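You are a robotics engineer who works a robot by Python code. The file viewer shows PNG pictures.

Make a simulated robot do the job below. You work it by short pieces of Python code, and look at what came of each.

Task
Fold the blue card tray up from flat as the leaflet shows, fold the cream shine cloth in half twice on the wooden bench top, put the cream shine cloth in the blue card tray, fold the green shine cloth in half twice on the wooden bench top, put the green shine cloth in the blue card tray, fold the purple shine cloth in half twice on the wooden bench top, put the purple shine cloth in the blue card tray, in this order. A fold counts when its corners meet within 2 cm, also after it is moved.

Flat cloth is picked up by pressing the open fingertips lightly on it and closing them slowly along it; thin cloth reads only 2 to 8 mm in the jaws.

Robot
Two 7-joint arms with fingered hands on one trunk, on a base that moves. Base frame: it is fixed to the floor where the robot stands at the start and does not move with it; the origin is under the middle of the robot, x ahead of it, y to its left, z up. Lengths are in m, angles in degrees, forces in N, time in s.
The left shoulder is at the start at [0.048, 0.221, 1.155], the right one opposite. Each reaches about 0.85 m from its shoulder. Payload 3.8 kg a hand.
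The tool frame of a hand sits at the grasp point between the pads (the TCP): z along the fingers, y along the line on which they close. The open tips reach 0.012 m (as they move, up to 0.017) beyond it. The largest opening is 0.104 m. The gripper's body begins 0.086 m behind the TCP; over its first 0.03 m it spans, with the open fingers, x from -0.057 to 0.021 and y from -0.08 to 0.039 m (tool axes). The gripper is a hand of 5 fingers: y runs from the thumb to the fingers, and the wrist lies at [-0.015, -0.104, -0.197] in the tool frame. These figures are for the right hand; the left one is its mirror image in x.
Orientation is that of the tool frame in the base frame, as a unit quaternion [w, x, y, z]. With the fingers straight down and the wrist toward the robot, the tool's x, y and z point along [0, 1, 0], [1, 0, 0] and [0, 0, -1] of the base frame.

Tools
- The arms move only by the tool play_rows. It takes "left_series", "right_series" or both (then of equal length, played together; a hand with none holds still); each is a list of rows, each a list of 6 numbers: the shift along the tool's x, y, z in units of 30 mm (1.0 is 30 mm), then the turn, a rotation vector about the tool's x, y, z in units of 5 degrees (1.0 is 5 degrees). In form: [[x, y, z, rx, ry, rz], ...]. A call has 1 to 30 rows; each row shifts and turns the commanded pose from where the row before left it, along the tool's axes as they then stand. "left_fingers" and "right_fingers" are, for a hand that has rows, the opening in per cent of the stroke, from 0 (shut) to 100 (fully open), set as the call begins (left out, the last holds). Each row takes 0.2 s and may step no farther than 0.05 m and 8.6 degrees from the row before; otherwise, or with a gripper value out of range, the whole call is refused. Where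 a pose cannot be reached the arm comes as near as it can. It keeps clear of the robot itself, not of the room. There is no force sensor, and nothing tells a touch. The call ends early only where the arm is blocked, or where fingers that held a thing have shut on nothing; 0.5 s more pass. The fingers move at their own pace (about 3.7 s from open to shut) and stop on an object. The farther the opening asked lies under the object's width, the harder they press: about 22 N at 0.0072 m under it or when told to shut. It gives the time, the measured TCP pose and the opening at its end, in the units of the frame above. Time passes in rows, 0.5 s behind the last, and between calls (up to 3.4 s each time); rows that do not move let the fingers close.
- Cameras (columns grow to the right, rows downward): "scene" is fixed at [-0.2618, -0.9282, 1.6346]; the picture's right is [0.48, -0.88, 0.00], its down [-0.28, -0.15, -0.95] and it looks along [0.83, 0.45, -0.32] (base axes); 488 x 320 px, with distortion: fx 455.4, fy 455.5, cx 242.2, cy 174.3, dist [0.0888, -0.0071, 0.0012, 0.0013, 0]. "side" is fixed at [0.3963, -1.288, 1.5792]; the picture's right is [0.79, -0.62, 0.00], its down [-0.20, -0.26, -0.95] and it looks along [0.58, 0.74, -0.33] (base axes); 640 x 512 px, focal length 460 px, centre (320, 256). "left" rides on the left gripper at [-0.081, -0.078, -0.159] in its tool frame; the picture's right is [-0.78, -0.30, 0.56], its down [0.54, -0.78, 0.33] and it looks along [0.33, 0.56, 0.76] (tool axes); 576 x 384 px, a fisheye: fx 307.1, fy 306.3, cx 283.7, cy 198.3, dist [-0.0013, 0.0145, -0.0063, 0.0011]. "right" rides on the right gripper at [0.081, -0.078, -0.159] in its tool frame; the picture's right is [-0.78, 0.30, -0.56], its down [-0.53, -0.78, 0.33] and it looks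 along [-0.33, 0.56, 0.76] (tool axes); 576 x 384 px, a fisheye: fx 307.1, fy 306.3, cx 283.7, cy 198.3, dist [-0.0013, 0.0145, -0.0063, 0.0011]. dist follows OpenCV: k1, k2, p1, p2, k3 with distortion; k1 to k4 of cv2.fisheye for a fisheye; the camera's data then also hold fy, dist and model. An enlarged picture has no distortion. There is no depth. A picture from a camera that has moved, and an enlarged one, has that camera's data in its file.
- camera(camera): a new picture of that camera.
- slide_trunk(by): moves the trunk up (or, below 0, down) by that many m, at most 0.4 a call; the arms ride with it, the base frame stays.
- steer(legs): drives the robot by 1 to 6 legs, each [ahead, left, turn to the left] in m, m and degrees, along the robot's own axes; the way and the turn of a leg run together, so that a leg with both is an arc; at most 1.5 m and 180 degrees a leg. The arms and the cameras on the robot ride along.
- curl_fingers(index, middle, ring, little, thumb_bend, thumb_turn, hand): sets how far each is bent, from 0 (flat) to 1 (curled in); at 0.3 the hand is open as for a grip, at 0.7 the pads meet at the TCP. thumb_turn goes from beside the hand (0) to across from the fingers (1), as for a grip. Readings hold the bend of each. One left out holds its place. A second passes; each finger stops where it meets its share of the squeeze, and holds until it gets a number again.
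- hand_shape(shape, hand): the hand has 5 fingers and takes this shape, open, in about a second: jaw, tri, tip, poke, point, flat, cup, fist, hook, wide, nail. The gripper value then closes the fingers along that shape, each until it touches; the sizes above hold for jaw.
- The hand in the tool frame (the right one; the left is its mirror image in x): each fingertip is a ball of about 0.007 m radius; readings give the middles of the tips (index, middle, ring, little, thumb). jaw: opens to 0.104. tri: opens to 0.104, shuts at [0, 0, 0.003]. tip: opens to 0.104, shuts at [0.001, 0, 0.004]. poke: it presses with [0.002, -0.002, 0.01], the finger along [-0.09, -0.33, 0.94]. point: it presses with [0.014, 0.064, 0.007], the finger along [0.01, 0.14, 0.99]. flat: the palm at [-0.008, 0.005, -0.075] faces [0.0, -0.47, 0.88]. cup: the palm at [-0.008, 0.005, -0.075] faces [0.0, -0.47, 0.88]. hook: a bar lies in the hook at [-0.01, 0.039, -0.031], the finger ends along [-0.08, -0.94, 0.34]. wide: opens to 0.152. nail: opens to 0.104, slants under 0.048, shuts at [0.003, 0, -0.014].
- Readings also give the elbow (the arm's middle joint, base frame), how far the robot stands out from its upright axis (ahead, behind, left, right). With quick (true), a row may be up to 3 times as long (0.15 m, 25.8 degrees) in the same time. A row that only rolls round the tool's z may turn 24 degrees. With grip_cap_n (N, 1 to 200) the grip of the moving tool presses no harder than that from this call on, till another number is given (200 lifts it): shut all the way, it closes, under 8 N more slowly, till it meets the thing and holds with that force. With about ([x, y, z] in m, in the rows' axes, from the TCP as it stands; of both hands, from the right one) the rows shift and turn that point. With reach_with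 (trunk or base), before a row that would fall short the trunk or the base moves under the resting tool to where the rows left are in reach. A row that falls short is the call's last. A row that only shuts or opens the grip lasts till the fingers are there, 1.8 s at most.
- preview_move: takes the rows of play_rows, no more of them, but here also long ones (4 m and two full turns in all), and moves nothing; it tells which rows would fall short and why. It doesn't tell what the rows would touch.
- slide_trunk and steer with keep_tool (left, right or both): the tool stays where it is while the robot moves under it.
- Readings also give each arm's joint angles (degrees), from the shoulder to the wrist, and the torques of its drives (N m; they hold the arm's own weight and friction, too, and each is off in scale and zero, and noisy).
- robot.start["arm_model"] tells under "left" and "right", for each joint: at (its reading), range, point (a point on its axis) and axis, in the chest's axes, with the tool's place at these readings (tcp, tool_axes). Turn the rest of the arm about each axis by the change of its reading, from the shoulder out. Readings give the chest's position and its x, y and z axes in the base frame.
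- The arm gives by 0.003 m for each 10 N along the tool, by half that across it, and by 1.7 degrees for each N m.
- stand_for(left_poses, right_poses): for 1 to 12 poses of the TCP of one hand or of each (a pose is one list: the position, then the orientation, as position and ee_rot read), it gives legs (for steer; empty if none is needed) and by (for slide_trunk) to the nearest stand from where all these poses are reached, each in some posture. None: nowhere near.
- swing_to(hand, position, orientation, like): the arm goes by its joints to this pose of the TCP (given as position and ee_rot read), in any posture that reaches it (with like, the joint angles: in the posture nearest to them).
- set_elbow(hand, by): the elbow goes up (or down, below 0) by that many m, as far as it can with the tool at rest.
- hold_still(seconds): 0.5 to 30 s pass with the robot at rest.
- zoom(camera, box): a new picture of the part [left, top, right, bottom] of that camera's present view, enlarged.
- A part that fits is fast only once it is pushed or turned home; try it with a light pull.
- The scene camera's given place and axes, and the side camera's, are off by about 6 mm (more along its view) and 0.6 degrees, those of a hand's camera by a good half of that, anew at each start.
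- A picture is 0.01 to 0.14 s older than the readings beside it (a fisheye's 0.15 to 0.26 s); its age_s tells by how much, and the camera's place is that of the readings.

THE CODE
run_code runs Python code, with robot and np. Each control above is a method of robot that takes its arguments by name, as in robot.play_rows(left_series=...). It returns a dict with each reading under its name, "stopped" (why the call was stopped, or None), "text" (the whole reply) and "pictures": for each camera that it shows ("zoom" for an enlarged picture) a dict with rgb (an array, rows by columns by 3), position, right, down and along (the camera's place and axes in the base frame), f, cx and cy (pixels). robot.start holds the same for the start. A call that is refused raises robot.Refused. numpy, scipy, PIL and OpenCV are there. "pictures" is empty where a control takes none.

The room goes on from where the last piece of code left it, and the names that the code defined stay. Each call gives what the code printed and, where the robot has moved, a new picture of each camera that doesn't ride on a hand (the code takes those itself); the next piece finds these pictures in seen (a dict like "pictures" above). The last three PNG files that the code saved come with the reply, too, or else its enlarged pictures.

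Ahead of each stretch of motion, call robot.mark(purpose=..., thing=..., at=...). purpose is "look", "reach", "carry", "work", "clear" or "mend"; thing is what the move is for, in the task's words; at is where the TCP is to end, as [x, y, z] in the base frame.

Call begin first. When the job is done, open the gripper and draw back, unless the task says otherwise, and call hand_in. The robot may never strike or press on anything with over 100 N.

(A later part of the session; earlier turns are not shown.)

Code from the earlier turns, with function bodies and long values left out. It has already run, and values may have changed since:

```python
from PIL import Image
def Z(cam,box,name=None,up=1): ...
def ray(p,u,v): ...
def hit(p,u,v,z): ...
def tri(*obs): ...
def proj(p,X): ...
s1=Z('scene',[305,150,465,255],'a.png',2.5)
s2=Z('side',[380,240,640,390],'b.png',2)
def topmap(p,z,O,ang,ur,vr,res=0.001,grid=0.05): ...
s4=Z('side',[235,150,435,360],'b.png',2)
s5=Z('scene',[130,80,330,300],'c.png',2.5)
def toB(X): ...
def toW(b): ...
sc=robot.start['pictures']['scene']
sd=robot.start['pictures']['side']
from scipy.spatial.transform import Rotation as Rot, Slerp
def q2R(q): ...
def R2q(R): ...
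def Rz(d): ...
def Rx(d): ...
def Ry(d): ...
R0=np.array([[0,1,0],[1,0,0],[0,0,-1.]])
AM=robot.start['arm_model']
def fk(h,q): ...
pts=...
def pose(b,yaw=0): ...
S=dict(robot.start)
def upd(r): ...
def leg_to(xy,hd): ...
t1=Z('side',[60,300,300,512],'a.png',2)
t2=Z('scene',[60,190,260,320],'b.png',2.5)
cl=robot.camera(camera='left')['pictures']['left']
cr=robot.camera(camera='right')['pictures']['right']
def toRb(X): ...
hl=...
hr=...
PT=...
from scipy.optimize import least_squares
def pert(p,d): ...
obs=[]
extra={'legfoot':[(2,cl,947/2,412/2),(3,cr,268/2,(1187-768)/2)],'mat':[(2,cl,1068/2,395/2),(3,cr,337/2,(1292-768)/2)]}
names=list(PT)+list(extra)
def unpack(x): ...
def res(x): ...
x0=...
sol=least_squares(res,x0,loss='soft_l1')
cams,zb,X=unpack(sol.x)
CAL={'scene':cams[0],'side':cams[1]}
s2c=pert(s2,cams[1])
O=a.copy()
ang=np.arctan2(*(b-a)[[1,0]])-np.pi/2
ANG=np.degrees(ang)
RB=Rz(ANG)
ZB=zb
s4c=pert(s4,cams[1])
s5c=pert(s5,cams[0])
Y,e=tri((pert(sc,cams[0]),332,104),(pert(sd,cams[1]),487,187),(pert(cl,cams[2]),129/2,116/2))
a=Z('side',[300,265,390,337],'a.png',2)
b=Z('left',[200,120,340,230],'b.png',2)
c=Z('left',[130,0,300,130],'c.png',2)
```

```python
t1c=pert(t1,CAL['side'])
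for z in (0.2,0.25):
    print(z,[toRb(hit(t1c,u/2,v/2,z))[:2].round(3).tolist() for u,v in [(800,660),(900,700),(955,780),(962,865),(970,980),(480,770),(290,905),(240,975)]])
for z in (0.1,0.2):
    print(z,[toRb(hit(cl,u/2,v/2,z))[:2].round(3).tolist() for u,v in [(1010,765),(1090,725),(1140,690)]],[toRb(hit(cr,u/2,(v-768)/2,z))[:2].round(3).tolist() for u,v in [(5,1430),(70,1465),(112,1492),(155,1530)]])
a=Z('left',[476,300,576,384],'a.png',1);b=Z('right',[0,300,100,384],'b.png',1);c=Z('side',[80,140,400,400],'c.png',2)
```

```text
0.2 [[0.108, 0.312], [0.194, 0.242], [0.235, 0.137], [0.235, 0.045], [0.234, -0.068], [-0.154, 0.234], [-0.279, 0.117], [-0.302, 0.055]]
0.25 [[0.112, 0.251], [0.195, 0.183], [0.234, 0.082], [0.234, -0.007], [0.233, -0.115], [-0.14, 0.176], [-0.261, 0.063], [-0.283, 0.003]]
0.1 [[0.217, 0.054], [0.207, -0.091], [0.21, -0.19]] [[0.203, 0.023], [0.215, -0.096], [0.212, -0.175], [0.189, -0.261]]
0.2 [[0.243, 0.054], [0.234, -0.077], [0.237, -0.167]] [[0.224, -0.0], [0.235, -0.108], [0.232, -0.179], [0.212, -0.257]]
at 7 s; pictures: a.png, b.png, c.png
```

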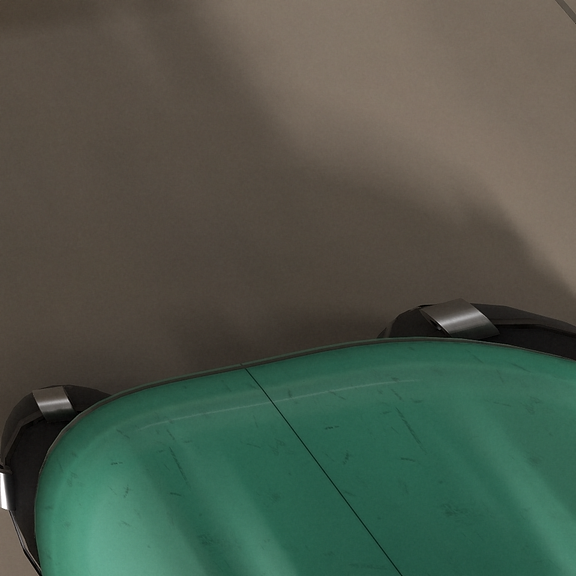

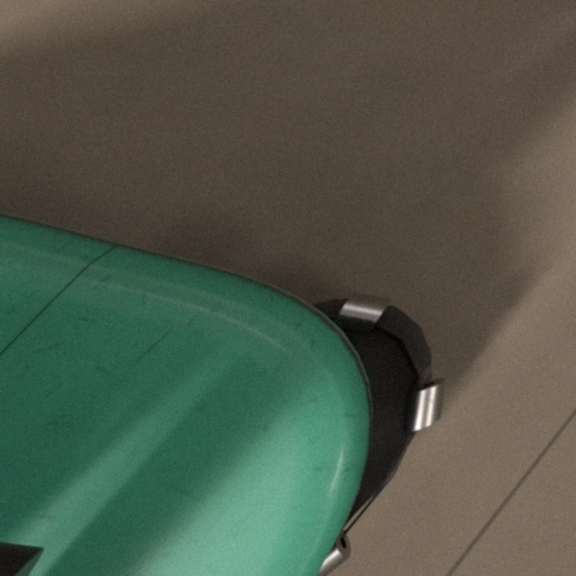

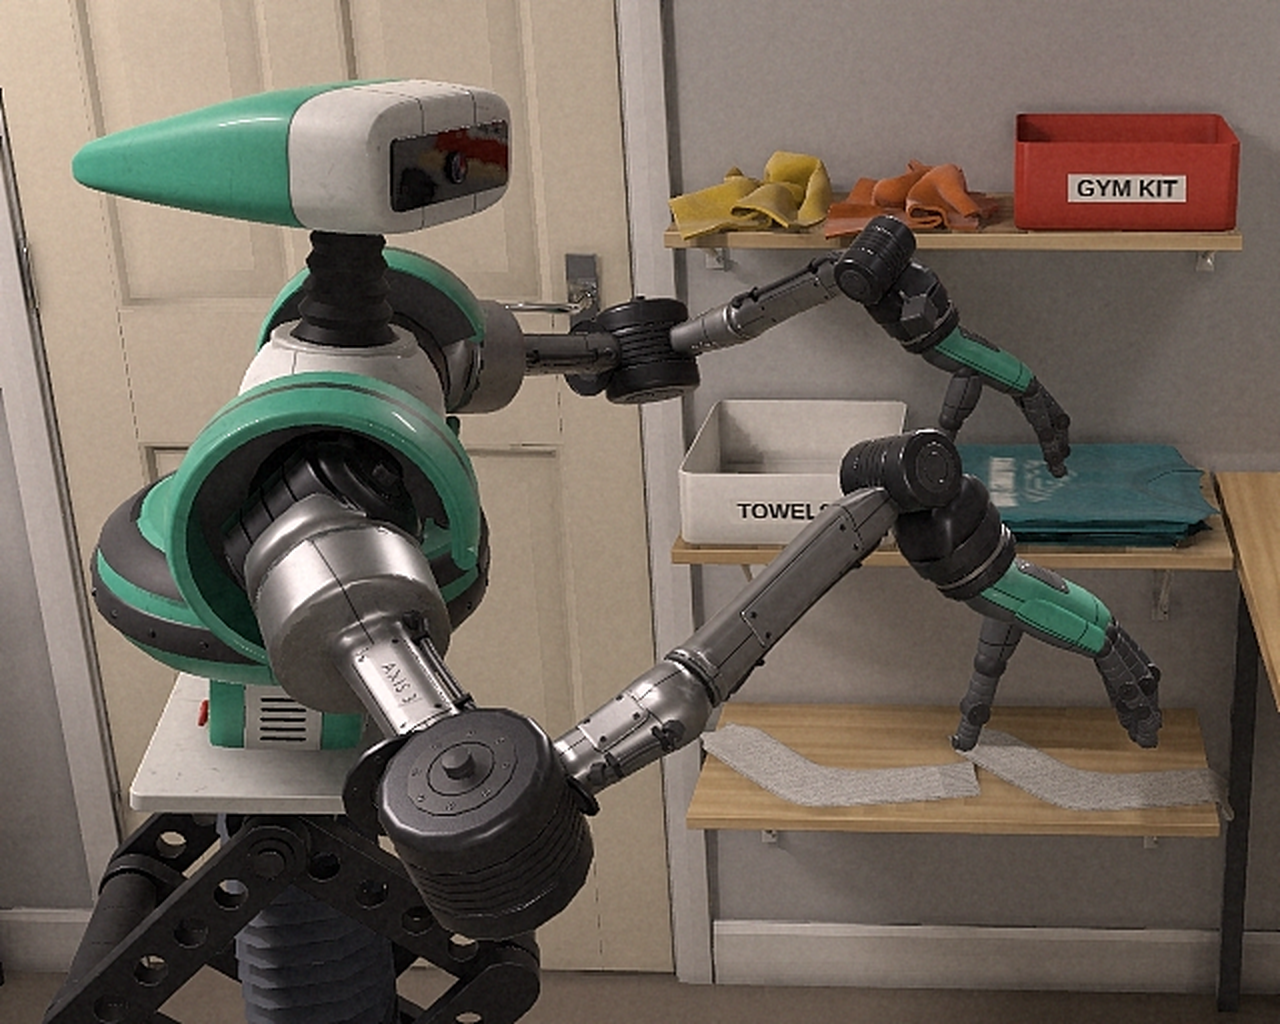

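```python
print(toRb(tri((b,365,305),(a,460,315))[0]))
for z in (0.05,0.1,0.15): print(z,[toRb(hit(b,u,v,z))[:2].round(3).tolist() for u,v in [(370,295),(420,325),(443,390),(345,550)]],[toRb(hit(a,u,v,z))[:2].round(3).tolist() for u,v in [(50,385),(0,490)]])
def chest(stand=None):
    """chest pose in bench frame"""
    if stand is None:
        return toB(S['chest position']),RB.T@np.array(S['chest axes']).T
    u,v,h,dz=stand
    C=np.array(robot.start['chest axes']).T
    return np.array([u,v,1.1602+dz])+Rz(h)@np.array([0.0095,0,0]),Rz(h)@C
def fkB(h,q,ch=None):
    c,C=ch if ch is not None else chest()
    p,R,pts,axs=fk(h,q);return c+C@p,C@R,c+pts@C.T,axs@C.T
def ik(h,p,R,q0,ch=None,elb=None,it=60):
    q=np.array(q0,float);lim=np.array(AM[h]['range'])
    for k in range(it):
        pp,RR,pts,axs=fkB(h,q,ch)
        e=np.r_[p-pp,0.25*Rot.from_matrix(R@RR.T).as_rotvec()]
        J=np.vstack([np.cross(axs,pp-pts).T,0.25*axs.T])
        if elb is None and np.linalg.norm(e)<1e-4: break
        n=np.linalg.norm(e)
        if n>0.05: e=e*0.05/n
        Jp=J.T@np.linalg.inv(J@J.T+2e-4*np.eye(6));dq=Jp@e
        if elb is not None and k<it-10:
            Je=np.zeros((3,7));Je[:,:3]=np.cross(axs[:3],pts[3]-pts[:3]).T
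            N=np.eye(7)-np.linalg.pinv(J)@J
            dq+=N@np.clip(Je.T@(np.array(elb)-pts[3])*8,-0.15,0.15)
        q=np.clip(q+np.degrees(dq),lim[:,0]+1,lim[:,1]-1)
    pp,RR,pts,axs=fkB(h,q,ch)
    return q,np.linalg.norm(p-pp),np.degrees(np.linalg.norm(Rot.from_matrix(R@RR.T).as_rotvec())),pts
BOX={'bench':((0,0,0.72),(0.745,0.925,ZB)),'wallL':((-2,0.945,0),(1,1.2,2.5)),'wallB':((0.75,-2,0),(1,1,2.5)),
'mid':((-0.66,0.625,0.77),(-0.01,0.95,0.80)),'shirts':((-0.38,0.64,0.8),(-0.02,0.95,0.85)),'towel':((-0.66,0.64,0.8),(-0.39,0.95,0.89)),
'upper':((-0.665,0.685,1.135),(-0.01,0.95,1.27)),'brk':((-0.075,0.78,1.06),(-0.02,0.95,1.14)),'shelf':((0.465,-1,1.14),(0.75,0.95,1.5)),'side':((0.2,-1.2,0.5),(0.75,-0.02,0.77))}
def dbox(P,b):
    d=np.maximum(np.maximum(np.array(b[0])-P,P-np.array(b[1])),0);return np.linalg.norm(d,axis=-1)
def spheres(h,q,ch=None):
    p,R,pts,axs=fkB(h,q,ch);sx=1 if h=='right' else -1;L=[]
    L+=[(pts[1],0.085,'sh'),(pts[2],0.07,'sh2')]
    L+=[(pts[2]+(pts[3]-pts[2])*t,0.04,'up') for t in(.35,.65)]
    L+=[(pts[3]+axs[3]*s,0.065,'elb') for s in(-.03,.03)]
    L+=[(pts[3]+(pts[5]-pts[3])*t,0.035,'fore') for t in(.25,.4,.55,.7,.85)]
    L+=[(pts[5]+axs[5]*s,0.038,'wr') for s in(-.025,.025)]
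    L+=[(pts[6],0.046,'wr2'),(p+R@[0.081*sx,-0.085,-0.168],0.028,'cam'),(p+R@[-0.017*sx,-0.03,-0.11],0.04,'palm'),(p+R@[-0.017*sx,0.005,-0.09],0.04,'palm2')]
    return L
def clearance(h,q,ch=None):
    best=(9,)
    for c,r,n in spheres(h,q,ch):
        for k,bx in BOX.items():
            d=float(dbox(c,bx))-r
            if d<best[0]: best=(round(d,3),n,k)
    return best
def armarm(ql,qr,ch=None):
    best=(9,)
    for c,r,n in spheres('left',ql,ch):
        for c2,r2,n2 in spheres('right',qr,ch):
            d=np.linalg.norm(c-c2)-r-r2
            if d<best[0]: best=(round(float(d),3),n,n2)
    return best
def ori(yaw=0,pitch=0,roll=0):
    # bench frame; pitch>0: fingers point forward (away from the wrist); roll about the hand's forward axis
    return Rz(yaw)@Ry(-pitch)@Rx(roll)@R0
print(fkB('left',S['left_joint angles'])[0],toB(S['left_position']),fkB('left',S['left_joint angles'])[2][3],toB(S['left_elbow']))
for st in [(-0.27,0.28,15,0),(-0.27,0.28,15,-0.05)]:
    ch=chest(st);print(st)
    for p,R in [((0.355,0.55,0.81),ori(0,0)),((0.2,0.72,0.81),ori(25,0)),((0.04,0.895,0.81),ori(45,0)),((0.45,0.62,0.81),ori(10,15)),((0.2,0.58,0.81),ori(-45,0)),((0.2,0.58,0.81),ori(90,0))]:
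        for elb in [(-0.1,0.45,0.8),(-0.2,0.65,1.0)]:
            q,e,er,pp=ik('left',np.array(p),R,S['left_joint angles'],ch,elb);print(p,q.round(0),round(e,3),round(er),pp[3],clearance('left',q,ch))
```

```text
[ 0.2192 -0.1775  0.1577]
0.05 [[0.208, -0.172], [0.194, -0.233], [0.148, -0.291], [0.022, -0.295]] [[0.2, 0.186], [0.12, 0.304]]
0.1 [[0.218, -0.174], [0.205, -0.232], [0.161, -0.288], [0.04, -0.292]] [[0.214, 0.181], [0.136, 0.293]]
0.15 [[0.228, -0.176], [0.216, -0.232], [0.173, -0.285], [0.058, -0.288]] [[0.227, 0.175], [0.153, 0.282]]
[-0.2802  0.2451  1.034 ] [-0.2796  0.2454  1.0339] [-0.6289  0.4081  1.0969] [-0.6286  0.4082  1.097 ]
(-0.27, 0.28, 15, 0)
(0.355, 0.55, 0.81) [ 47. -14.   6.  65.  -6. -68. -15.] 0.0 0 [-0.0661  0.4913  0.9548] (0.064, 'palm2', 'bench')
(0.355, 0.55, 0.81) [ 58.  17. -46.  65.  33. -61.  17.] 0.0 0 [-0.0716  0.6309  0.9903] (0.059, 'elb', 'shirts')
(0.2, 0.72, 0.81) [ 30. -15.  25. 100. -13. -78. -18.] 0.0 0 [-0.1335  0.4813  0.902 ] (0.064, 'palm2', 'bench')
(0.2, 0.72, 0.81) [ 27.  37. -17. 100.  24. -73.  30.] 0.0 0 [-0.2233  0.698   0.9403] (0.006, 'elb', 'shirts')
(0.04, 0.895, 0.81) [  9.  95. -29. 104.  47. -40.  70.] 0.0 0 [-0.3309  0.7951  1.1655] (-0.065, 'elb', 'upper')
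(0.04, 0.895, 0.81) [ 17.  94. -37. 104.  47. -41.  69.] 0.0 0 [-0.3334  0.7948  1.1609] (-0.065, 'elb', 'upper')
(0.45, 0.62, 0.81) [ 75.  10. -71.  30.  44. -29.  28.] 0.0 0 [-0.0218  0.6007  1.0524] (0.026, 'elb', 'upper')
(0.45, 0.62, 0.81) [ 70.   7. -48.  30.  29. -32.  19.] 0.0 0 [-0.025   0.5891  1.0358] (0.043, 'elb', 'upper')
(0.2, 0.58, 0.81) [  33.  -14.   20.   93.   16. -103.  -70.] 0.0 0 [-0.1221  0.4863  0.9086] (0.064, 'palm2', 'bench')
(0.2, 0.58, 0.81) [ 36.  35. -27.  93.  65. -73. -37.] 0.0 0 [-0.1863  0.6953  0.9512] (0.016, 'elb', 'shirts')
(0.2, 0.58, 0.81) [  30.  -14.  -11.   88.  -48. -107.   74.] 0.0 0 [-0.1285  0.4665  0.9069] (0.064, 'palm2', 'bench')
(0.2, 0.58, 0.81) [  56.   23.  -59.   88.   18. -114.  116.] 0.014 4 [-0.0929  0.65    0.9806] (0.043, 'elb', 'shirts')
(-0.27, 0.28, 15, -0.05)
(0.355, 0.55, 0.81) [ 50. -16.   7.  70.  -8. -75. -16.] 0.0 0 [-0.056   0.486   0.9166] (0.062, 'elb', 'bench')
(0.355, 0.55, 0.81) [ 67.  23. -56.  70.  43. -63.  23.] 0.0 0 [-0.0637  0.659   0.9785] (0.039, 'elb', 'shirts')
(0.2, 0.72, 0.81) [ 35. -16.  25. 103. -16. -85. -19.] 0.0 0 [-0.1126  0.4807  0.8654] (0.063, 'elb', 'bench')
(0.2, 0.72, 0.81) [ 35.  47. -25. 103.  32. -76.  37.] 0.0 0 [-0.2184  0.7353  0.9324] (-0.006, 'elb', 'shirts')
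(0.04, 0.895, 0.81) [ -2. 112. -23. 108.  57. -33.  77.] 0.0 0 [-0.3088  0.7833  1.1975] (-0.065, 'elb', 'upper')
(0.04, 0.895, 0.81) [ 30.  99. -44. 108.  55. -44.  64.] 0.0 0 [-0.3451  0.7908  1.1351] (-0.065, 'elb', 'upper')
(0.45, 0.62, 0.81) [ 63.  -2.  -8.  41.   3. -45.   3.] 0.0 0 [-0.0277  0.5588  0.9648] (0.062, 'palm2', 'bench')
(0.45, 0.62, 0.81) [ 70.  11. -48.  41.  29. -41.  22.] 0.0 0 [-0.0311  0.6109  0.9901] (0.062, 'palm2', 'bench')
(0.2, 0.58, 0.81) [  37.  -15.   20.   97.   13. -110.  -68.] 0.0 0 [-0.1034  0.4842  0.8718] (0.061, 'elb', 'bench')
(0.2, 0.58, 0.81) [ 45.  44. -35.  97.  73. -72. -30.] 0.0 0 [-0.1797  0.729   0.9425] (0.004, 'elb', 'shirts')
(0.2, 0.58, 0.81) [  34.  -16.  -11.   91.  -51. -112.   68.] 0.0 0 [-0.113   0.4618  0.8679] (0.064, 'palm2', 'bench')
(0.2, 0.58, 0.81) [  73.   29.  -75.   91.   40. -114.  126.] 0.013 3 [-0.0703  0.6834  1.0013] (0.028, 'elb', 'brk')
at 7 s; pictures: none, as the robot has not moved
```

```python
def scan(h,p,R,ch=None,show=False):
    c,C=ch if ch is not None else chest();sy=1 if h=='left' else -1;out=[]
    p=np.array(p,float);q=np.array([40,0,0,80,0,-70*sy,0.]) if h=='left' else np.array([40,0,0,80,0,-70,0.])
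    for y,z in [(0.05,-0.3),(0.17,-0.3),(0.25,-0.29),(0.33,-0.26),(0.41,-0.2),(0.47,-0.12),(0.5,-0.03),(0.5,0.1)]:
        q,e,er,pp=ik(h,p,R,q,(c,C),c+C@[0.1,y*sy,z],it=40)
        out.append((q.copy(),e,er,pp[3],clearance(h,q,(c,C))))
        if show: print('  ',q.round(0),round(e,3),round(er),pp[3].round(3),out[-1][4])
    return out
for st in [(-0.28,0.29,15,0)]:
    ch=chest(st);print(st)
    for p,R in [((0.04,0.895,0.81),ori(45,0)),((0.04,0.895,0.81),ori(70,0)),((0.45,0.62,0.81),ori(35,15))]:
        print(p);scan('left',p,R,ch,True)
    print('right');scan('right',(0.2,0.55,0.81),ori(90),ch,True)
```

```text
(-0.28, 0.29, 15, 0)
(0.04, 0.895, 0.81)
   [ 22.   3.  40. 105.   0. -82. -12.] 0.0 0 [-0.208  0.576  0.88 ] (-0.012, 'elb', 'shirts')
   [ 27.  -2.  44. 105.  -4. -81. -18.] 0.0 0 [-0.182  0.558  0.886] (-0.006, 'palm2', 'wallL')
   [ 17.  10.  35. 105.   6. -81.  -5.] 0.0 0 [-0.237  0.598  0.878] (-0.028, 'elb', 'shirts')
   [ 10.  21.  28. 105.  14. -79.   7.] 0.0 0 [-0.283  0.639  0.889] (-0.028, 'elb', 'shirts')
   [  1.  39.  20. 105.  26. -73.  25.] 0.0 0 [-0.338  0.702  0.933] (-0.006, 'palm2', 'wallL')
   [ -9.  63.  11. 105.  38. -61.  45.] 0.0 0 [-0.367  0.768  1.025] (-0.006, 'palm2', 'wallL')
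   [-26.  86.  11. 105.  45. -47.  64.] 0.0 0 [-0.35   0.802  1.128] (-0.065, 'elb', 'upper')
   [-42.  88.  26. 105.  46. -46.  67.] 0.0 0 [-0.345  0.804  1.138] (-0.065, 'elb', 'upper')
(0.04, 0.895, 0.81)
   [ 29.  -6.  41. 105. -26. -79.   8.] 0.0 0 [-0.165  0.536  0.891] (-0.001, 'palm2', 'wallL')
   [ 27.  -4.  39. 105. -24. -80.  10.] 0.0 0 [-0.176  0.544  0.886] (-0.001, 'palm2', 'wallL')
   [ 18.   9.  28. 105. -13. -84.  24.] 0.0 0 [-0.23   0.594  0.879] (-0.026, 'elb', 'shirts')
   [ 12.  22.  20. 105.  -2. -86.  36.] 0.0 0 [-0.274  0.643  0.891] (-0.028, 'elb', 'shirts')
   [  6.  41.  10. 105.  12. -85.  54.] 0.0 0 [-0.319  0.711  0.938] (-0.001, 'palm2', 'wallL')
   [  4.  64.  -4. 105.  28. -77.  74.] 0.0 0 [-0.338  0.775  1.025] (-0.001, 'palm2', 'wallL')
   [ 22.  81. -33. 105.  38. -69.  88.] 0.0 0 [-0.325  0.802  1.101] (-0.059, 'elb', 'upper')
   [ 51.  84. -65. 105.  40. -66.  92.] 0.0 0 [-0.318  0.807  1.123] (-0.065, 'elb', 'upper')
(0.45, 0.62, 0.81)
   [ 70. -11.   0.  20. -43. -41.  51.] 0.014 0 [-0.017  0.53   1.047] (0.064, 'palm2', 'bench')
   [ 70. -14.  18.  19. -59. -39.  49.] 0.015 1 [-0.016  0.524  1.05 ] (0.062, 'palm2', 'bench')
   [ 73. -18.  45.  19. -85. -35.  47.] 0.016 0 [-0.014  0.516  1.055] (0.059, 'palm2', 'bench')
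   [  77.  -21.   77.   19. -117.  -30.   49.] 0.016 0 [-0.011  0.508  1.064] (0.057, 'palm2', 'bench')
   [  79.  -22.   89.   20. -130.  -28.   51.] 0.016 0 [-0.01   0.506  1.068] (0.058, 'palm2', 'bench')
   [  79.  -22.   85.   19. -125.  -29.   50.] 0.016 0 [-0.01   0.507  1.067] (0.058, 'palm2', 'bench')
   [  78.  -22.   79.   19. -120.  -29.   49.] 0.016 0 [-0.011  0.508  1.065] (0.057, 'palm2', 'bench')
   [  77.  -21.   73.   19. -113.  -30.   49.] 0.016 0 [-0.012  0.509  1.063] (0.057, 'palm2', 'bench')
right
   [ 38. -22.  -5.  70.   9. -86. -57.] 0.086 8 [-0.046  0.239  0.939] (0.034, 'palm2', 'bench')
   [ 44. -14. -25.  67.  30. -79. -44.] 0.0 0 [-0.016  0.219  0.946] (0.064, 'palm2', 'bench')
   [ 53.  -2. -45.  67.  49. -71. -33.] 0.0 0 [0.029 0.177 0.964] (0.064, 'palm2', 'bench')
   [ 55.  -0. -49.  67.  53. -69. -32.] 0.0 0 [0.038 0.17  0.971] (0.064, 'palm2', 'bench')
   [ 51.  -4. -42.  67.  46. -72. -35.] 0.0 0 [0.022 0.183 0.959] (0.064, 'palm2', 'bench')
   [ 47.  -9. -33.  67.  38. -76. -39.] 0.0 0 [0.002 0.201 0.95 ] (0.064, 'palm2', 'bench')
   [ 59.   3. -56.  67.  59. -65. -29.] 0.0 0 [0.052 0.161 0.984] (0.064, 'palm2', 'bench')
   [  90.    8. -105.   67.  104.  -37.  -24.] 0.0 0 [0.107 0.151 1.108] (0.064, 'palm2', 'bench')
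at 7 s; pictures: none, as the robot has not moved
```

```python
CMD={}
def meas(h): return toB(S[h+'_position']),RB.T@q2R(S[h+'_ee_rot'])
def sync(*hs):
    for h in hs or('left','right'): CMD[h]=meas(h)
sync()
def path(h,wps,n=None,v=0.03,w=6.0,ease=True,smooth=True):
    """poses along waypoints from CMD[h]"""
    P=[CMD[h][0]]+[np.array(a[0],float) for a in wps];Rs=[CMD[h][1]]+[a[1] for a in wps]
    L=[max(np.linalg.norm(P[i+1]-P[i])/v,np.degrees(Rot.from_matrix(Rs[i].T@Rs[i+1]).magnitude())/w,1e-3) for i in range(len(wps))]
    T=np.r_[0,np.cumsum(L)];tot=T[-1]
    if n is None: n=max(1,int(np.ceil(tot+(1.5 if ease and tot>2 else 0))))
    wt=np.ones(n)
    if ease and n>=4: wt[0]=wt[-1]=0.45;wt[1]=wt[-2]=0.85
    s=np.clip(np.cumsum(wt)/wt.sum()*tot,0,tot)
    sl=Slerp(T,Rot.from_matrix(Rs))
    return [(np.array([np.interp(t,T,[p[k] for p in P]) for k in range(3)]),sl(t).as_matrix()) for t in s]
def rows_of(h,poses):
    p,R=CMD[h];rows=[]
    for p2,R2 in poses:
        rows.append([float(x) for x in np.r_[R.T@(p2-p)/0.03,np.degrees(Rot.from_matrix(R.T@R2).as_rotvec())/5]]);p,R=p2,R2
    return rows
def predict(h,poses):
    q=np.array(S[h+'_joint angles'],float);worst=(9,);em=0;qs=[]
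    for p,R in poses:
        q,e,er,pp=ik(h,p,R,q,it=15);em=max(em,e,er/500);c=clearance(h,q);qs.append(q)
        if c[0]<worst[0]: worst=c
    return qs,em,worst,pp[3]
def tips(h):
    p,R=meas(h);return p+np.array(S[h+'_fingertips'])@R.T
def rep(*hs):
    for h in hs or('left','right'):
        p,R=meas(h);cp,cR=CMD[h]
        print(h,'p',p.round(4),'err mm',((p-cp)*1000).round(1),'rot',np.degrees(Rot.from_matrix(R@cR.T).as_rotvec()).round(1),'gap',S[h+'_finger_gap'],'q',S[h+'_joint angles'],'elb',toB(S[h+'_elbow']).round(3),clearance(h,S[h+'_joint angles']))
def play(L=None,R=None,lf=None,rf=None,dry=False,quiet=False,**kw):
    n=max(len(L or[]),len(R or[]));args={}
    seq={h:ps+[ps[-1]]*(n-len(ps)) for h,ps in(('left',L),('right',R)) if ps}
    if dry:
        Q={}
        for h,ps in seq.items():
            qs,em,worst,el=predict(h,ps);Q[h]=qs;print('dry',h,n,'q',qs[-1].round(0),'err',round(em,4),worst,'elb',el.round(3))
        print('armarm',min(armarm(Q['left'][i] if 'left' in Q else S['left_joint angles'],Q['right'][i] if 'right' in Q else S['right_joint angles']) for i in range(n)))
        if n<=30: print(robot.preview_move(**{h+'_series':rows_of(h,ps) for h,ps in seq.items()})['text'])
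        return
    for i0 in range(0,n,30):
        args={h+'_series':rows_of(h,ps[i0:i0+30]) for h,ps in seq.items()}
        if lf is not None: args['left_fingers']=lf
        if rf is not None: args['right_fingers']=rf
        r=upd(robot.play_rows(**args,**kw))
        for h,ps in seq.items(): CMD[h]=ps[i0:i0+30][-1]
        if r['stopped']:
            print('STOPPED',r['stopped']);rep(*seq);sync(*seq);return r
    if not quiet: rep(*seq)
    return r
def both(lw,rw,**k):
    n=max(len(path('left',lw,**k)),len(path('right',rw,**k)));k.pop('n',None)
    return dict(L=path('left',lw,n=n,**k),R=path('right',rw,n=n,**k))
def mark(purpose,thing,b): robot.mark(purpose=purpose,thing=thing,at=[float(x) for x in toW(b)])
def stand(): return (*toB([*S['robot x, y, heading'][:2],0])[:2],S['robot x, y, heading'][2]-ANG)
def from_stand(st,p,R):
    u,v,h=stand();D=Rz(h-st[2]);return D@(np.array(p)-[st[0],st[1],0])+[u,v,0],D@R
ST1=(-0.26,0.29,10)
lw=[from_stand(ST1,(0.30,0.53,0.91),ori(25,10))];rw=[from_stand(ST1,(0.10,0.20,0.95),ori(40,15))]
print(lw[0][0],rw[0][0]);play(**both(lw,rw),dry=True)
```

```text
[-0.2692  0.2478  0.91  ] [-0.4428 -0.0968  0.95  ]
dry left 10 q [ 67.  39. -65. 105.  23. -85.  72.] err 0.0 (0.2, 'elb', 'upper') elb [-0.647  0.401  1.042]
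dry right 10 q [  42.  118.  -47.  143. -146.   26. -113.] err 0.2028 (0.397, 'palm2', 'bench') elb [-0.688 -0.509  1.266]
armarm (0.229, 'cam', 'cam')
right hand would fall short: row 6, 7, 8, 9, 10 (row 6: joint 4 at its end (1 is at the shoulder); short by 0.014 m and 2.0 degrees; the last pose is in reach with the trunk moved by 0.15 m; with reach_with the robot looks for a place from which the rows are in reach)
left fingertips at the last pose, as now bent (base frame): [[1.464, -0.116, 0.918], [1.468, -0.099, 0.917], [1.472, -0.083, 0.921], [1.469, -0.067, 0.939], [1.352, -0.087, 0.898]]
right fingertips at the last pose, as now bent (base frame): [[1.107, -0.236, 0.962], [1.11, -0.253, 0.962], [1.11, -0.27, 0.965], [1.104, -0.285, 0.983], [0.995, -0.249, 0.933]]
at 7 s; pictures: scene, side
```

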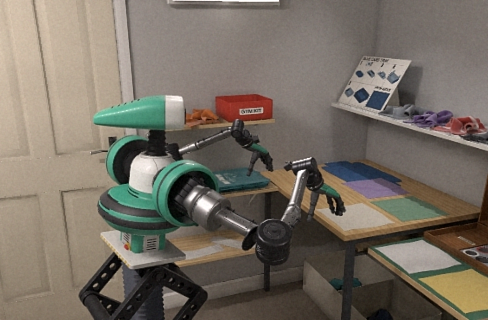

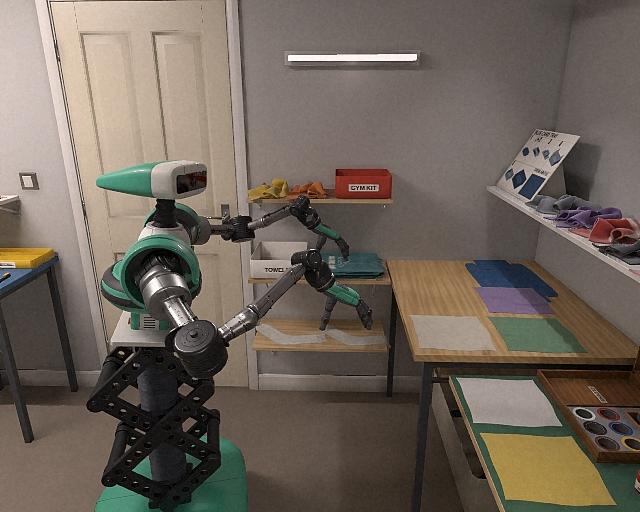

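```python
def swing(h,p,R,like):
    r=upd(robot.swing_to(hand=h,position=[float(x) for x in toW(p)],orientation=R2q(RB@R),like=[float(x) for x in like]))
    CMD[h]=(np.array(p,float),R)
    if r['stopped']: print('STOPPED',r['stopped']);sync(h)
    rep(h);return r
ch=chest((*ST1,0))
pl,Rl=np.array([0.30,0.53,0.91]),ori(25,10);pr,Rr=np.array([0.24,0.25,0.93]),ori(45,10)
ql,e,er,pp=ik('left',pl,Rl,[40,0,0,80,0,-70,0],ch,(-0.1,0.5,0.8));print(ql.round(0),e,pp[3],clearance('left',ql,ch))
qr,e,er,pp=ik('right',pr,Rr,[40,20,-30,90,40,-70,0],ch,(-0.08,-0.1,0.9));print(qr.round(0),e,pp[3],clearance('right',qr,ch),armarm(ql,qr,ch))
a=from_stand(ST1,pl,Rl);mark('reach','purple shine cloth',a[0]);swing('left',*a,ql)
a=from_stand(ST1,pr,Rr);mark('reach','blue card tray',a[0]);swing('right',*a,qr)
print(S['stands out'],S['trunk travel left (down, up)'])
```

```text
[ 31.  -7. -12. 105. -22. -86.  22.] 2.0014830212433605e-16 [-0.103   0.5018  0.9017] (0.055, 'elb', 'shirts')
[ 27.  35. -17. 126.  45. -78.   5.] 3.188872858294072e-16 [-0.0412 -0.0598  0.9341] (0.069, 'elb', 'bench') (0.116, 'cam', 'palm2')
left p [-0.2692  0.2478  0.9093] err mm [ 0.   0.1 -0.7] rot [-0.   0.1 -0. ] gap 0.1036 q [38.8, 14.5, -27.9, 104.8, -3.9, -90.5, 41.0] elb [-0.666  0.29   0.924] (0.261, 'elb', 'towel')
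right p [-0.3077 -0.036   0.9298] err mm [-0.6  0.  -0.2] rot [-0.   0.2  0.1] gap 0.1036 q [26.7, 35.4, -17.5, 125.8, 44.8, -78.0, 5.0] elb [-0.562 -0.369  0.935] (0.339, 'palm2', 'bench')
[0.66, 0.37, 0.35, 0.46] [-0.233, 0.224]
at 13 s; pictures: scene, side
```

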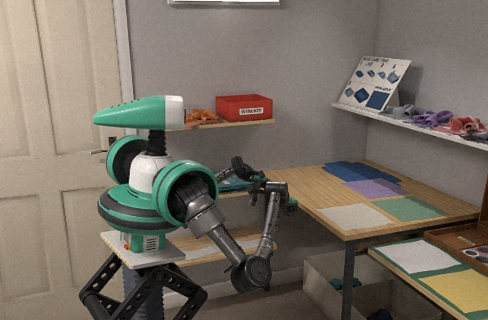

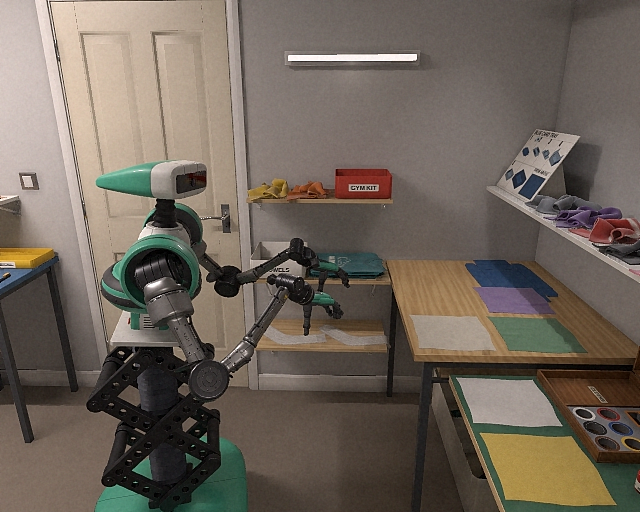

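```python
print('shirt top',toB(tri((s4c,1250/2*0+893/2,585/2),(s5c,757/2.5,366/2.5))[0]),toB(hit(s4c,700/2,585/2,0.835)))
ST1=(-0.26,0.23,12)
mark('reach','purple shine cloth',(0.30,0.49,0.96))
r=upd(robot.slide_trunk(by=0.05));print(S['chest position'],S['chest axes'],S['stands out'])
def drive(st,**kw):
    lg=leg_to(toW([st[0],st[1],0]),ANG+st[2]);r=upd(robot.steer(legs=[lg],**kw));sync();print('leg',np.round(lg,3),r['stopped'],'stand',np.round(stand(),3));return r
drive(ST1);rep()
def cams(*names,up=2,save=True):
    out={}
    for n in names or('left','right'):
        out[n]=robot.camera(camera=n)['pictures'][n]
    if save:
        im=Image.fromarray(np.vstack([p['rgb'] for p in out.values()]));im.resize((int(im.width*up),int(im.height*up)),Image.LANCZOS).save('h.png')
    return out
H1=cams()
```

```text
shirt top [-0.0195  0.7232  0.8129] [-0.2068  0.6672  0.835 ]
[0.8102, 0.0417, 1.2108] [[0.8929, -0.4429, -0.0813], [0.4444, 0.8958, 0.0003], [0.0727, -0.0364, 0.9967]] [0.66, 0.37, 0.34, 0.48]
leg [ 0.595  0.133 -2.477] None stand [-0.264  0.236 12.077]
left p [0.2846 0.4962 0.9597] err mm [0. 0. 0.] rot [0. 0. 0.] gap 0.1036 q [33.0, 2.9, -18.8, 100.9, -13.2, -87.1, 30.3] elb [-0.12   0.497  0.964] (0.101, 'elb', 'shirts')
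right p [0.2355 0.2141 0.98  ] err mm [0. 0. 0.] rot [0. 0. 0.] gap 0.1036 q [29.1, 40.9, -23.5, 122.4, 47.9, -72.8, 8.0] elb [-0.03  -0.128  1.011] (0.16, 'elb', 'bench')
at 20 s; pictures: scene, side, h.png
```

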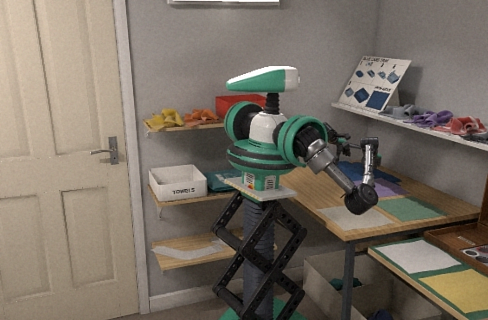

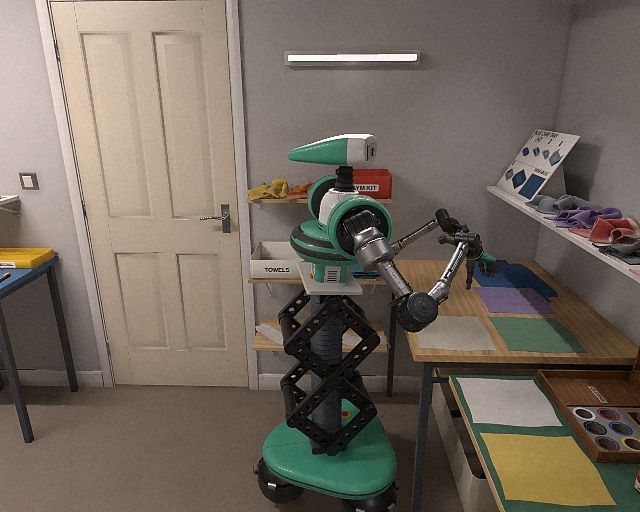

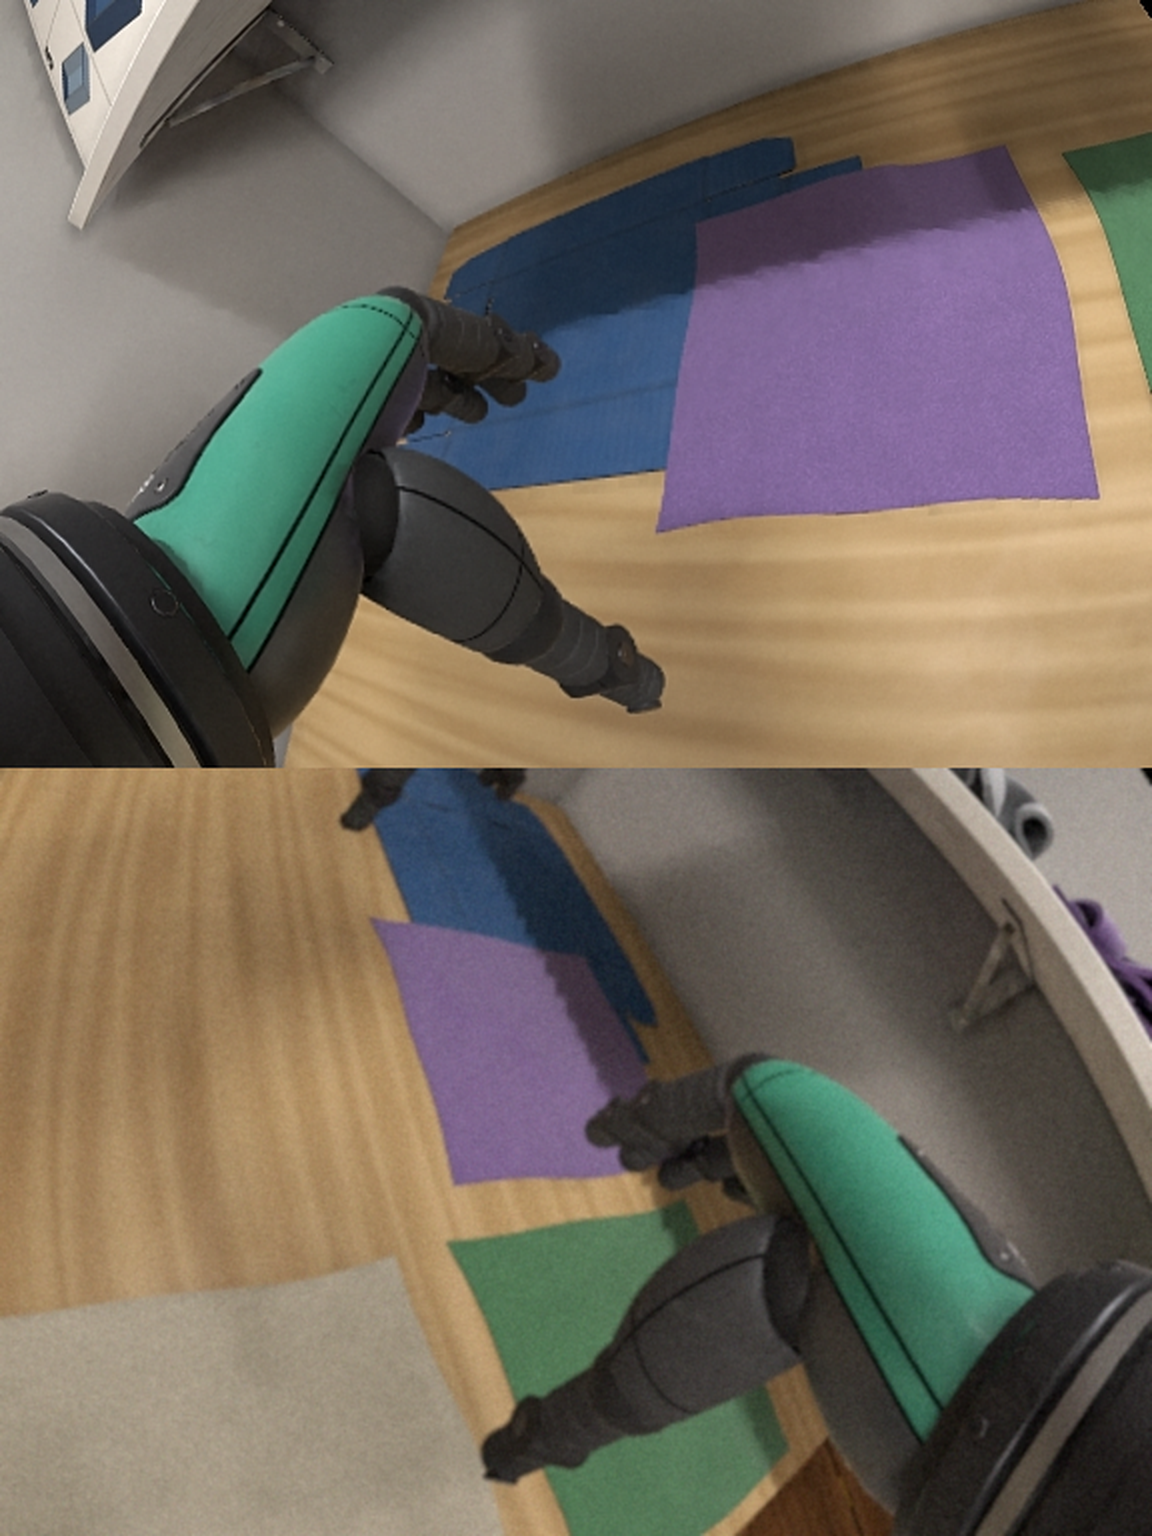

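```python
def camR(p): return np.array([p['right'],p['down'],p['along']]).T
def pertH(p,d,dp=np.zeros(3)):
    C=camR(p);return pert(p,np.r_[C@d[:3]+dp,C@d[3:]])
h1l={'purp_FL':(656,533),'purp_FR':(1099,498),'purp_BR':(1006,145),'purp_BL':(696,223),'green_FL':None,'green_BL':(1062,153)}
h1r={'purp_FL':(370,917-768),'purp_FR':(455,1185-768),'purp_BL':(587,957-768),'green_FL':(448,1241-768),'green_BL':(688,1203-768),'cream_BL':(395,1257-768),'green_BR':(789,1449-768)}
OBS=[(k,ci,(0 if ci<2 else ci-1),p,u,v) for k,ci,p,u,v in obs]
OBS+=[(k,2,3,H1['left'],a[0]/2-.25,a[1]/2-.25) for k,a in h1l.items() if a]+[(k,3,4,H1['right'],a[0]/2-.25,a[1]/2-.25) for k,a in h1r.items()]
def res2(x):
    cm,zb,X=unpack(x[:-15]);dp=x[-15:].reshape(5,3);r=[]
    for k,ci,pi,p,u,v in OBS:
        pc=pert(p,cm[ci]) if ci<2 else pertH(p,cm[ci],dp[pi])
        r+=list((proj(pc,X[k])[0]-[u,v])/1.0)
    for ci in range(4):
        s=(0.006,0.6) if ci<2 else (0.003,0.4)
        r+=list(cm[ci,:3]/s[0])+list(cm[ci,3:]/np.radians(s[1]))
    return np.r_[r,dp.ravel()/0.0025]
x0=np.r_[sol.x,np.zeros(15)];x0[12:24]=0
sol2=least_squares(res2,x0,loss='soft_l1');cm,zb,X=unpack(sol2.x[:-15])
print(zb,np.sqrt(np.linalg.inv(sol2.jac.T@sol2.jac)[24,24]));print(cm[:,:3],np.degrees(cm[:,3:]),sol2.x[-15:].reshape(5,3));print(np.abs(sol2.fun[:-39]).max(),sol2.fun[:-39].std())
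CAL={'scene':cm[0],'side':cm[1],'left':cm[2],'right':cm[3]};ZB=zb
def cal(p,n): return pert(p,CAL[n]) if n in('scene','side') else pertH(p,CAL[n])
for k in X: print(k,toB(X[k]))
def B(p,u,v,z=None): return toB(hit(p,u,v,ZB if z is None else z))
pl_=cal(H1['left'],'left');print('left cam says',B(pl_,656/2,533/2,ZB+.002),B(pl_,664/2,470/2,ZB+.0015),B(pl_,497/2,489/2,ZB+.0015))
```

```text
0.7976562712734491 0.0040394247328314785
[[ 0.0008  0.0097 -0.0009]
 [ 0.0041 -0.0004  0.0028]
 [-0.0003 -0.0007 -0.0024]
 [-0.0005  0.001   0.0032]] [[ 0.2157  0.0225  0.2476]
 [ 0.2111  0.1583 -0.3976]
 [ 0.1283  0.163  -0.421 ]
 [-0.3561 -0.3619 -0.2661]] [[ 0.     -0.      0.    ]
 [-0.0029  0.0013 -0.0002]
 [ 0.0002 -0.0026  0.0007]
 [ 0.0017 -0.0012  0.0026]
 [-0.0005  0.001  -0.007 ]]
1.5159601868614914 0.533836500294991
bench_near [-0.0035 -0.0008  0.7977]
cream_FL [0.0197 0.2819 0.7997]
cream_BL [0.2714 0.2768 0.7997]
cream_BR [0.2673 0.0288 0.7997]
cream_FR [0.0175 0.0363 0.7997]
green_FL [0.3097 0.2796 0.7997]
green_BL [0.5608 0.272  0.7997]
green_BR [0.5574 0.0249 0.7997]
green_FR [0.308  0.0334 0.7997]
purp_FL [0.3328 0.5638 0.7997]
purp_BL [0.5867 0.5588 0.8017]
purp_BR [0.5803 0.3096 0.7997]
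purp_FR [0.3302 0.3156 0.7997]
blank_a [0.4303 0.9153 0.8017]
legfoot [0.0333 0.0174 0.002 ]
mat [-0.0171 -0.2238  0.002 ]
left cam says [0.3294 0.5617 0.7997] [0.3709 0.5625 0.7992] [0.3672 0.7071 0.7992]
at 20 s; pictures: none, as the robot has not moved
```

```python
BOX['wallL']=((-2,0.92,0),(1,1.2,2.5));BOX['bench']=((0,0,0.72),(0.745,0.925,ZB))
Rd=ori(55,8)
L=path('left',[((0.335,0.525,0.87),ori(48,9)),((0.349,0.531,0.824),Rd)],n=13)
qs,em,worst,el=predict('left',L);print(em,worst,el)
mark('reach','purple shine cloth',(0.349,0.531,0.81))
play(L=L,lf=12)
print(tips('left'),S['left_joint torques'])
H=cams('left');z1=Z('side',[450,255,530,319],'a.png',1.5)
```

```text
1.4409154715253316e-05 (0.076, 'palm2', 'bench') [-0.0662  0.4634  1.0062]
left p [0.3499 0.5318 0.8246] err mm [0.9 0.8 0.6] rot [ 0.2  0.1 -0.2] gap 0.0112 q [50.3, 3.7, -37.7, 54.7, -14.7, -77.7, 74.0] elb [-0.059  0.506  1.02 ] (0.077, 'palm2', 'bench')
[[0.3627 0.5397 0.8228]
 [0.3488 0.5489 0.8225]
 [0.3358 0.5589 0.8269]
 [0.3238 0.5686 0.8385]
 [0.3432 0.5202 0.8196]] [16.38, -2.43, 0.66, 6.74, -0.79, 0.12, -0.23]
at 23 s; pictures: scene, side, h.png, a.png
```

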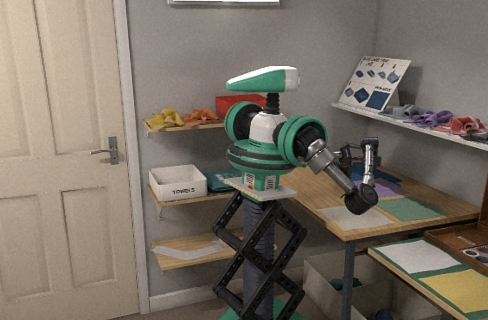

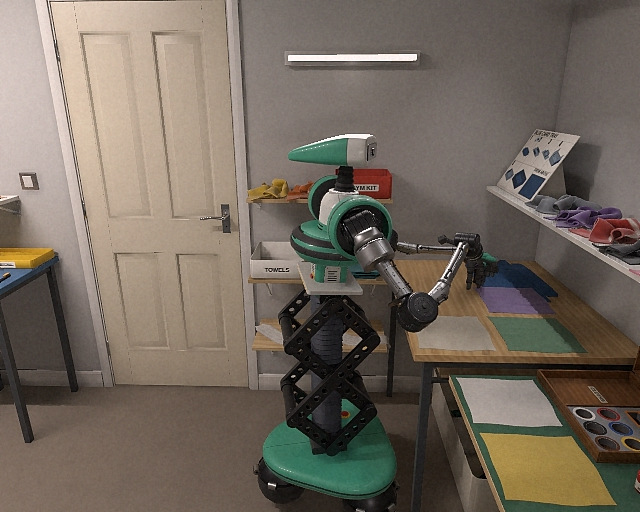

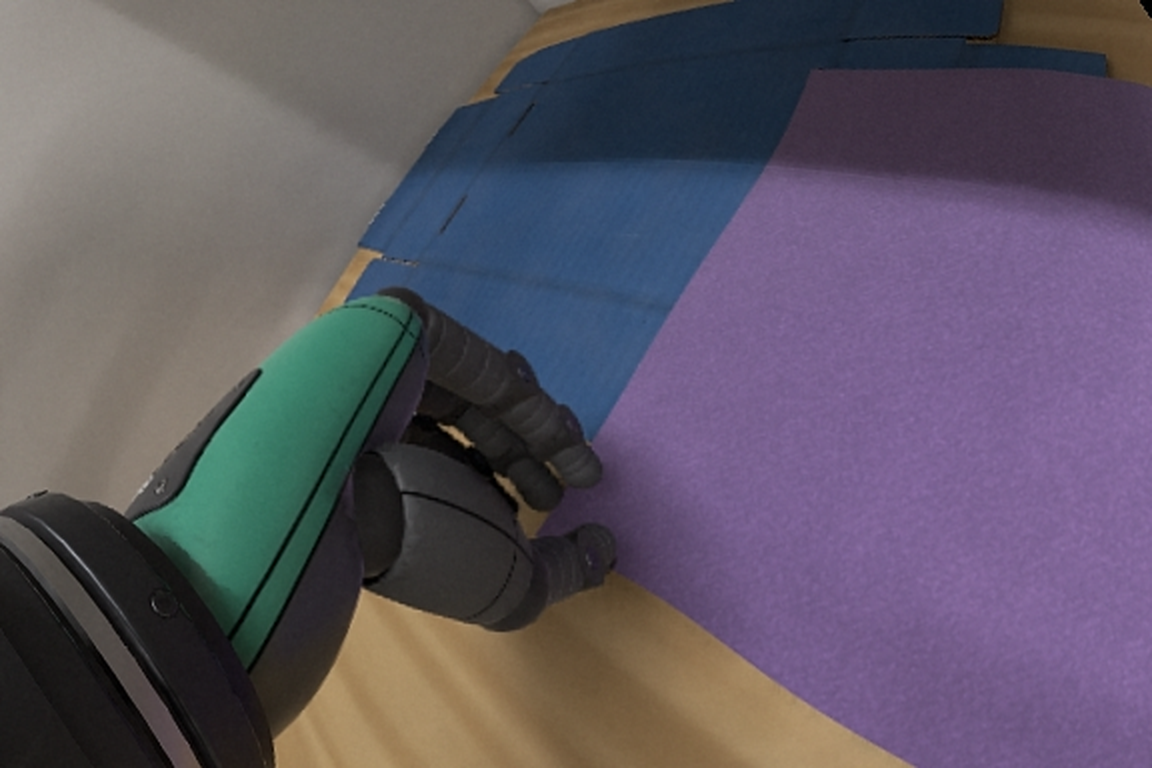

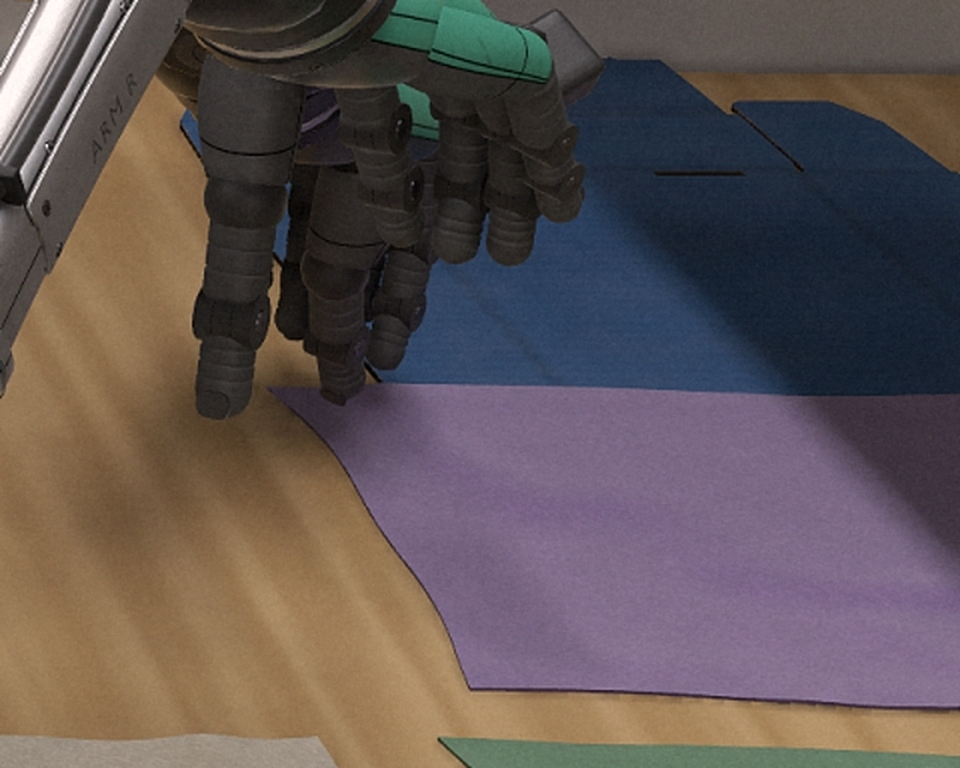

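```python
def force(h,tau0=None):
    _,_,pts,axs=fkB(h,S[h+'_joint angles']);p=meas(h)[0]
    return np.array(S[h+'_joint torques']),np.cross(axs,p-pts)
t0=np.array(S['left_joint torques']);f0=np.array(S['left_fingertips'])
Rd=ori(52,2)
play(L=path('left',[((0.348,0.530,0.8105),Rd)],n=4))
print(tips('left'),S['left_joint torques'],np.array(S['left_fingertips'])-f0)
z1=Z('left',[230,190,350,310],'a.png',0.8)
```

```text
left p [0.3489 0.5304 0.8102] err mm [ 0.9  0.4 -0.3] rot [ 0.1  0.  -0.1] gap 0.0112 q [50.9, 3.7, -35.0, 52.1, -8.9, -75.0, 68.4] elb [-0.056  0.507  1.023] (0.063, 'palm2', 'bench')
[[0.3619 0.5375 0.807 ]
 [0.3485 0.5472 0.8067]
 [0.3363 0.5583 0.8109]
 [0.3255 0.5696 0.8223]
 [0.3413 0.5188 0.8066]] [17.16, -2.39, 0.56, 6.74, -0.63, 0.2, -0.28] [[0. 0. 0.]
 [0. 0. 0.]
 [0. 0. 0.]
 [0. 0. 0.]
 [0. 0. 0.]]
at 24 s; pictures: scene, side, a.png
```

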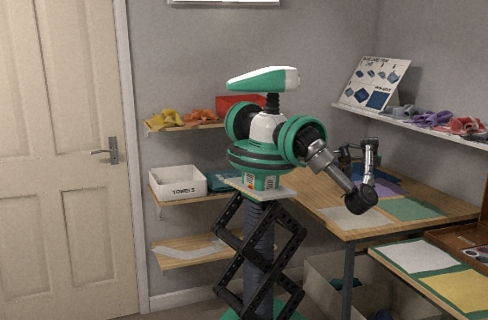

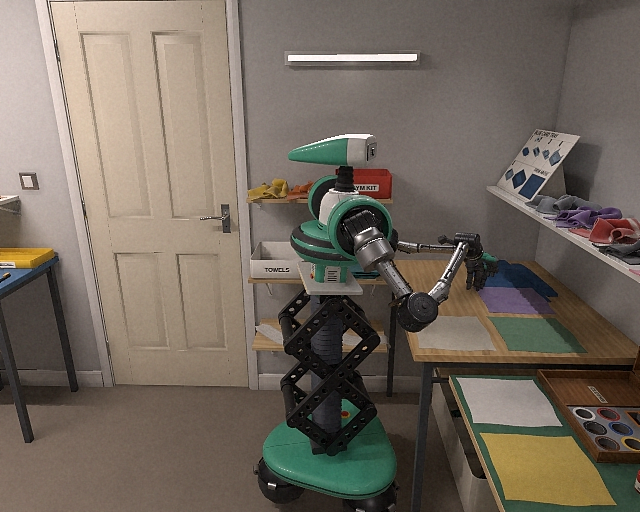

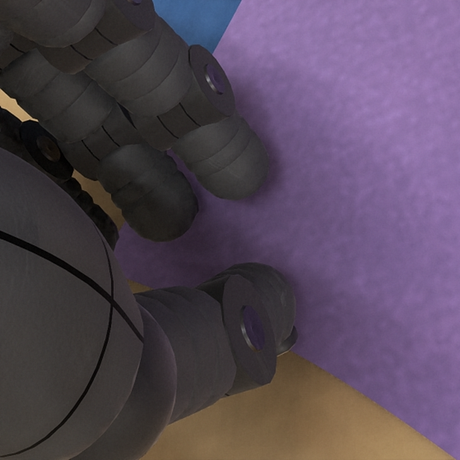

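```python
def feel(h,step=0.0025,maxn=4,tq=1.5,dirv=(0,0,-1)):
    t0=np.array(S[h+'_joint torques']);f0=np.array(S[h+'_fingertips']);e0=(meas(h)[0]-CMD[h][0])
    for i in range(maxn):
        p,R=CMD[h];play(**{h[0].upper():[(p+step*np.array(dirv),R)]},quiet=True)
        dt=np.array(S[h+'_joint torques'])-t0;df=np.abs(np.array(S[h+'_fingertips'])-f0).max(1);e=(meas(h)[0]-CMD[h][0])
        print('cmd z',CMD[h][0][2].round(4),'err',(e*1000).round(1),'dtau',dt.round(2),'dtips',(df*1000).round(1))
        if abs(dt[0])>tq or df.max()>0.0006: break
feel('left');print(tips('left'))
```

```text
cmd z 0.808 err [0.3 0.2 1.3] dtau [-1.37  0.16 -0.22 -1.16  0.07 -0.05  0.05] dtips [0. 0. 0. 0. 0.]
cmd z 0.8055 err [ 0.8 -0.2  3.4] dtau [-3.07  0.35 -0.43 -2.18  0.16 -0.23  0.07] dtips [0. 0. 0. 0. 0.]
[[0.3619 0.5369 0.8057]
 [0.3484 0.5467 0.8053]
 [0.3362 0.5577 0.8095]
 [0.3254 0.5691 0.8209]
 [0.3413 0.5182 0.8053]]
at 25 s; pictures: scene, side
```

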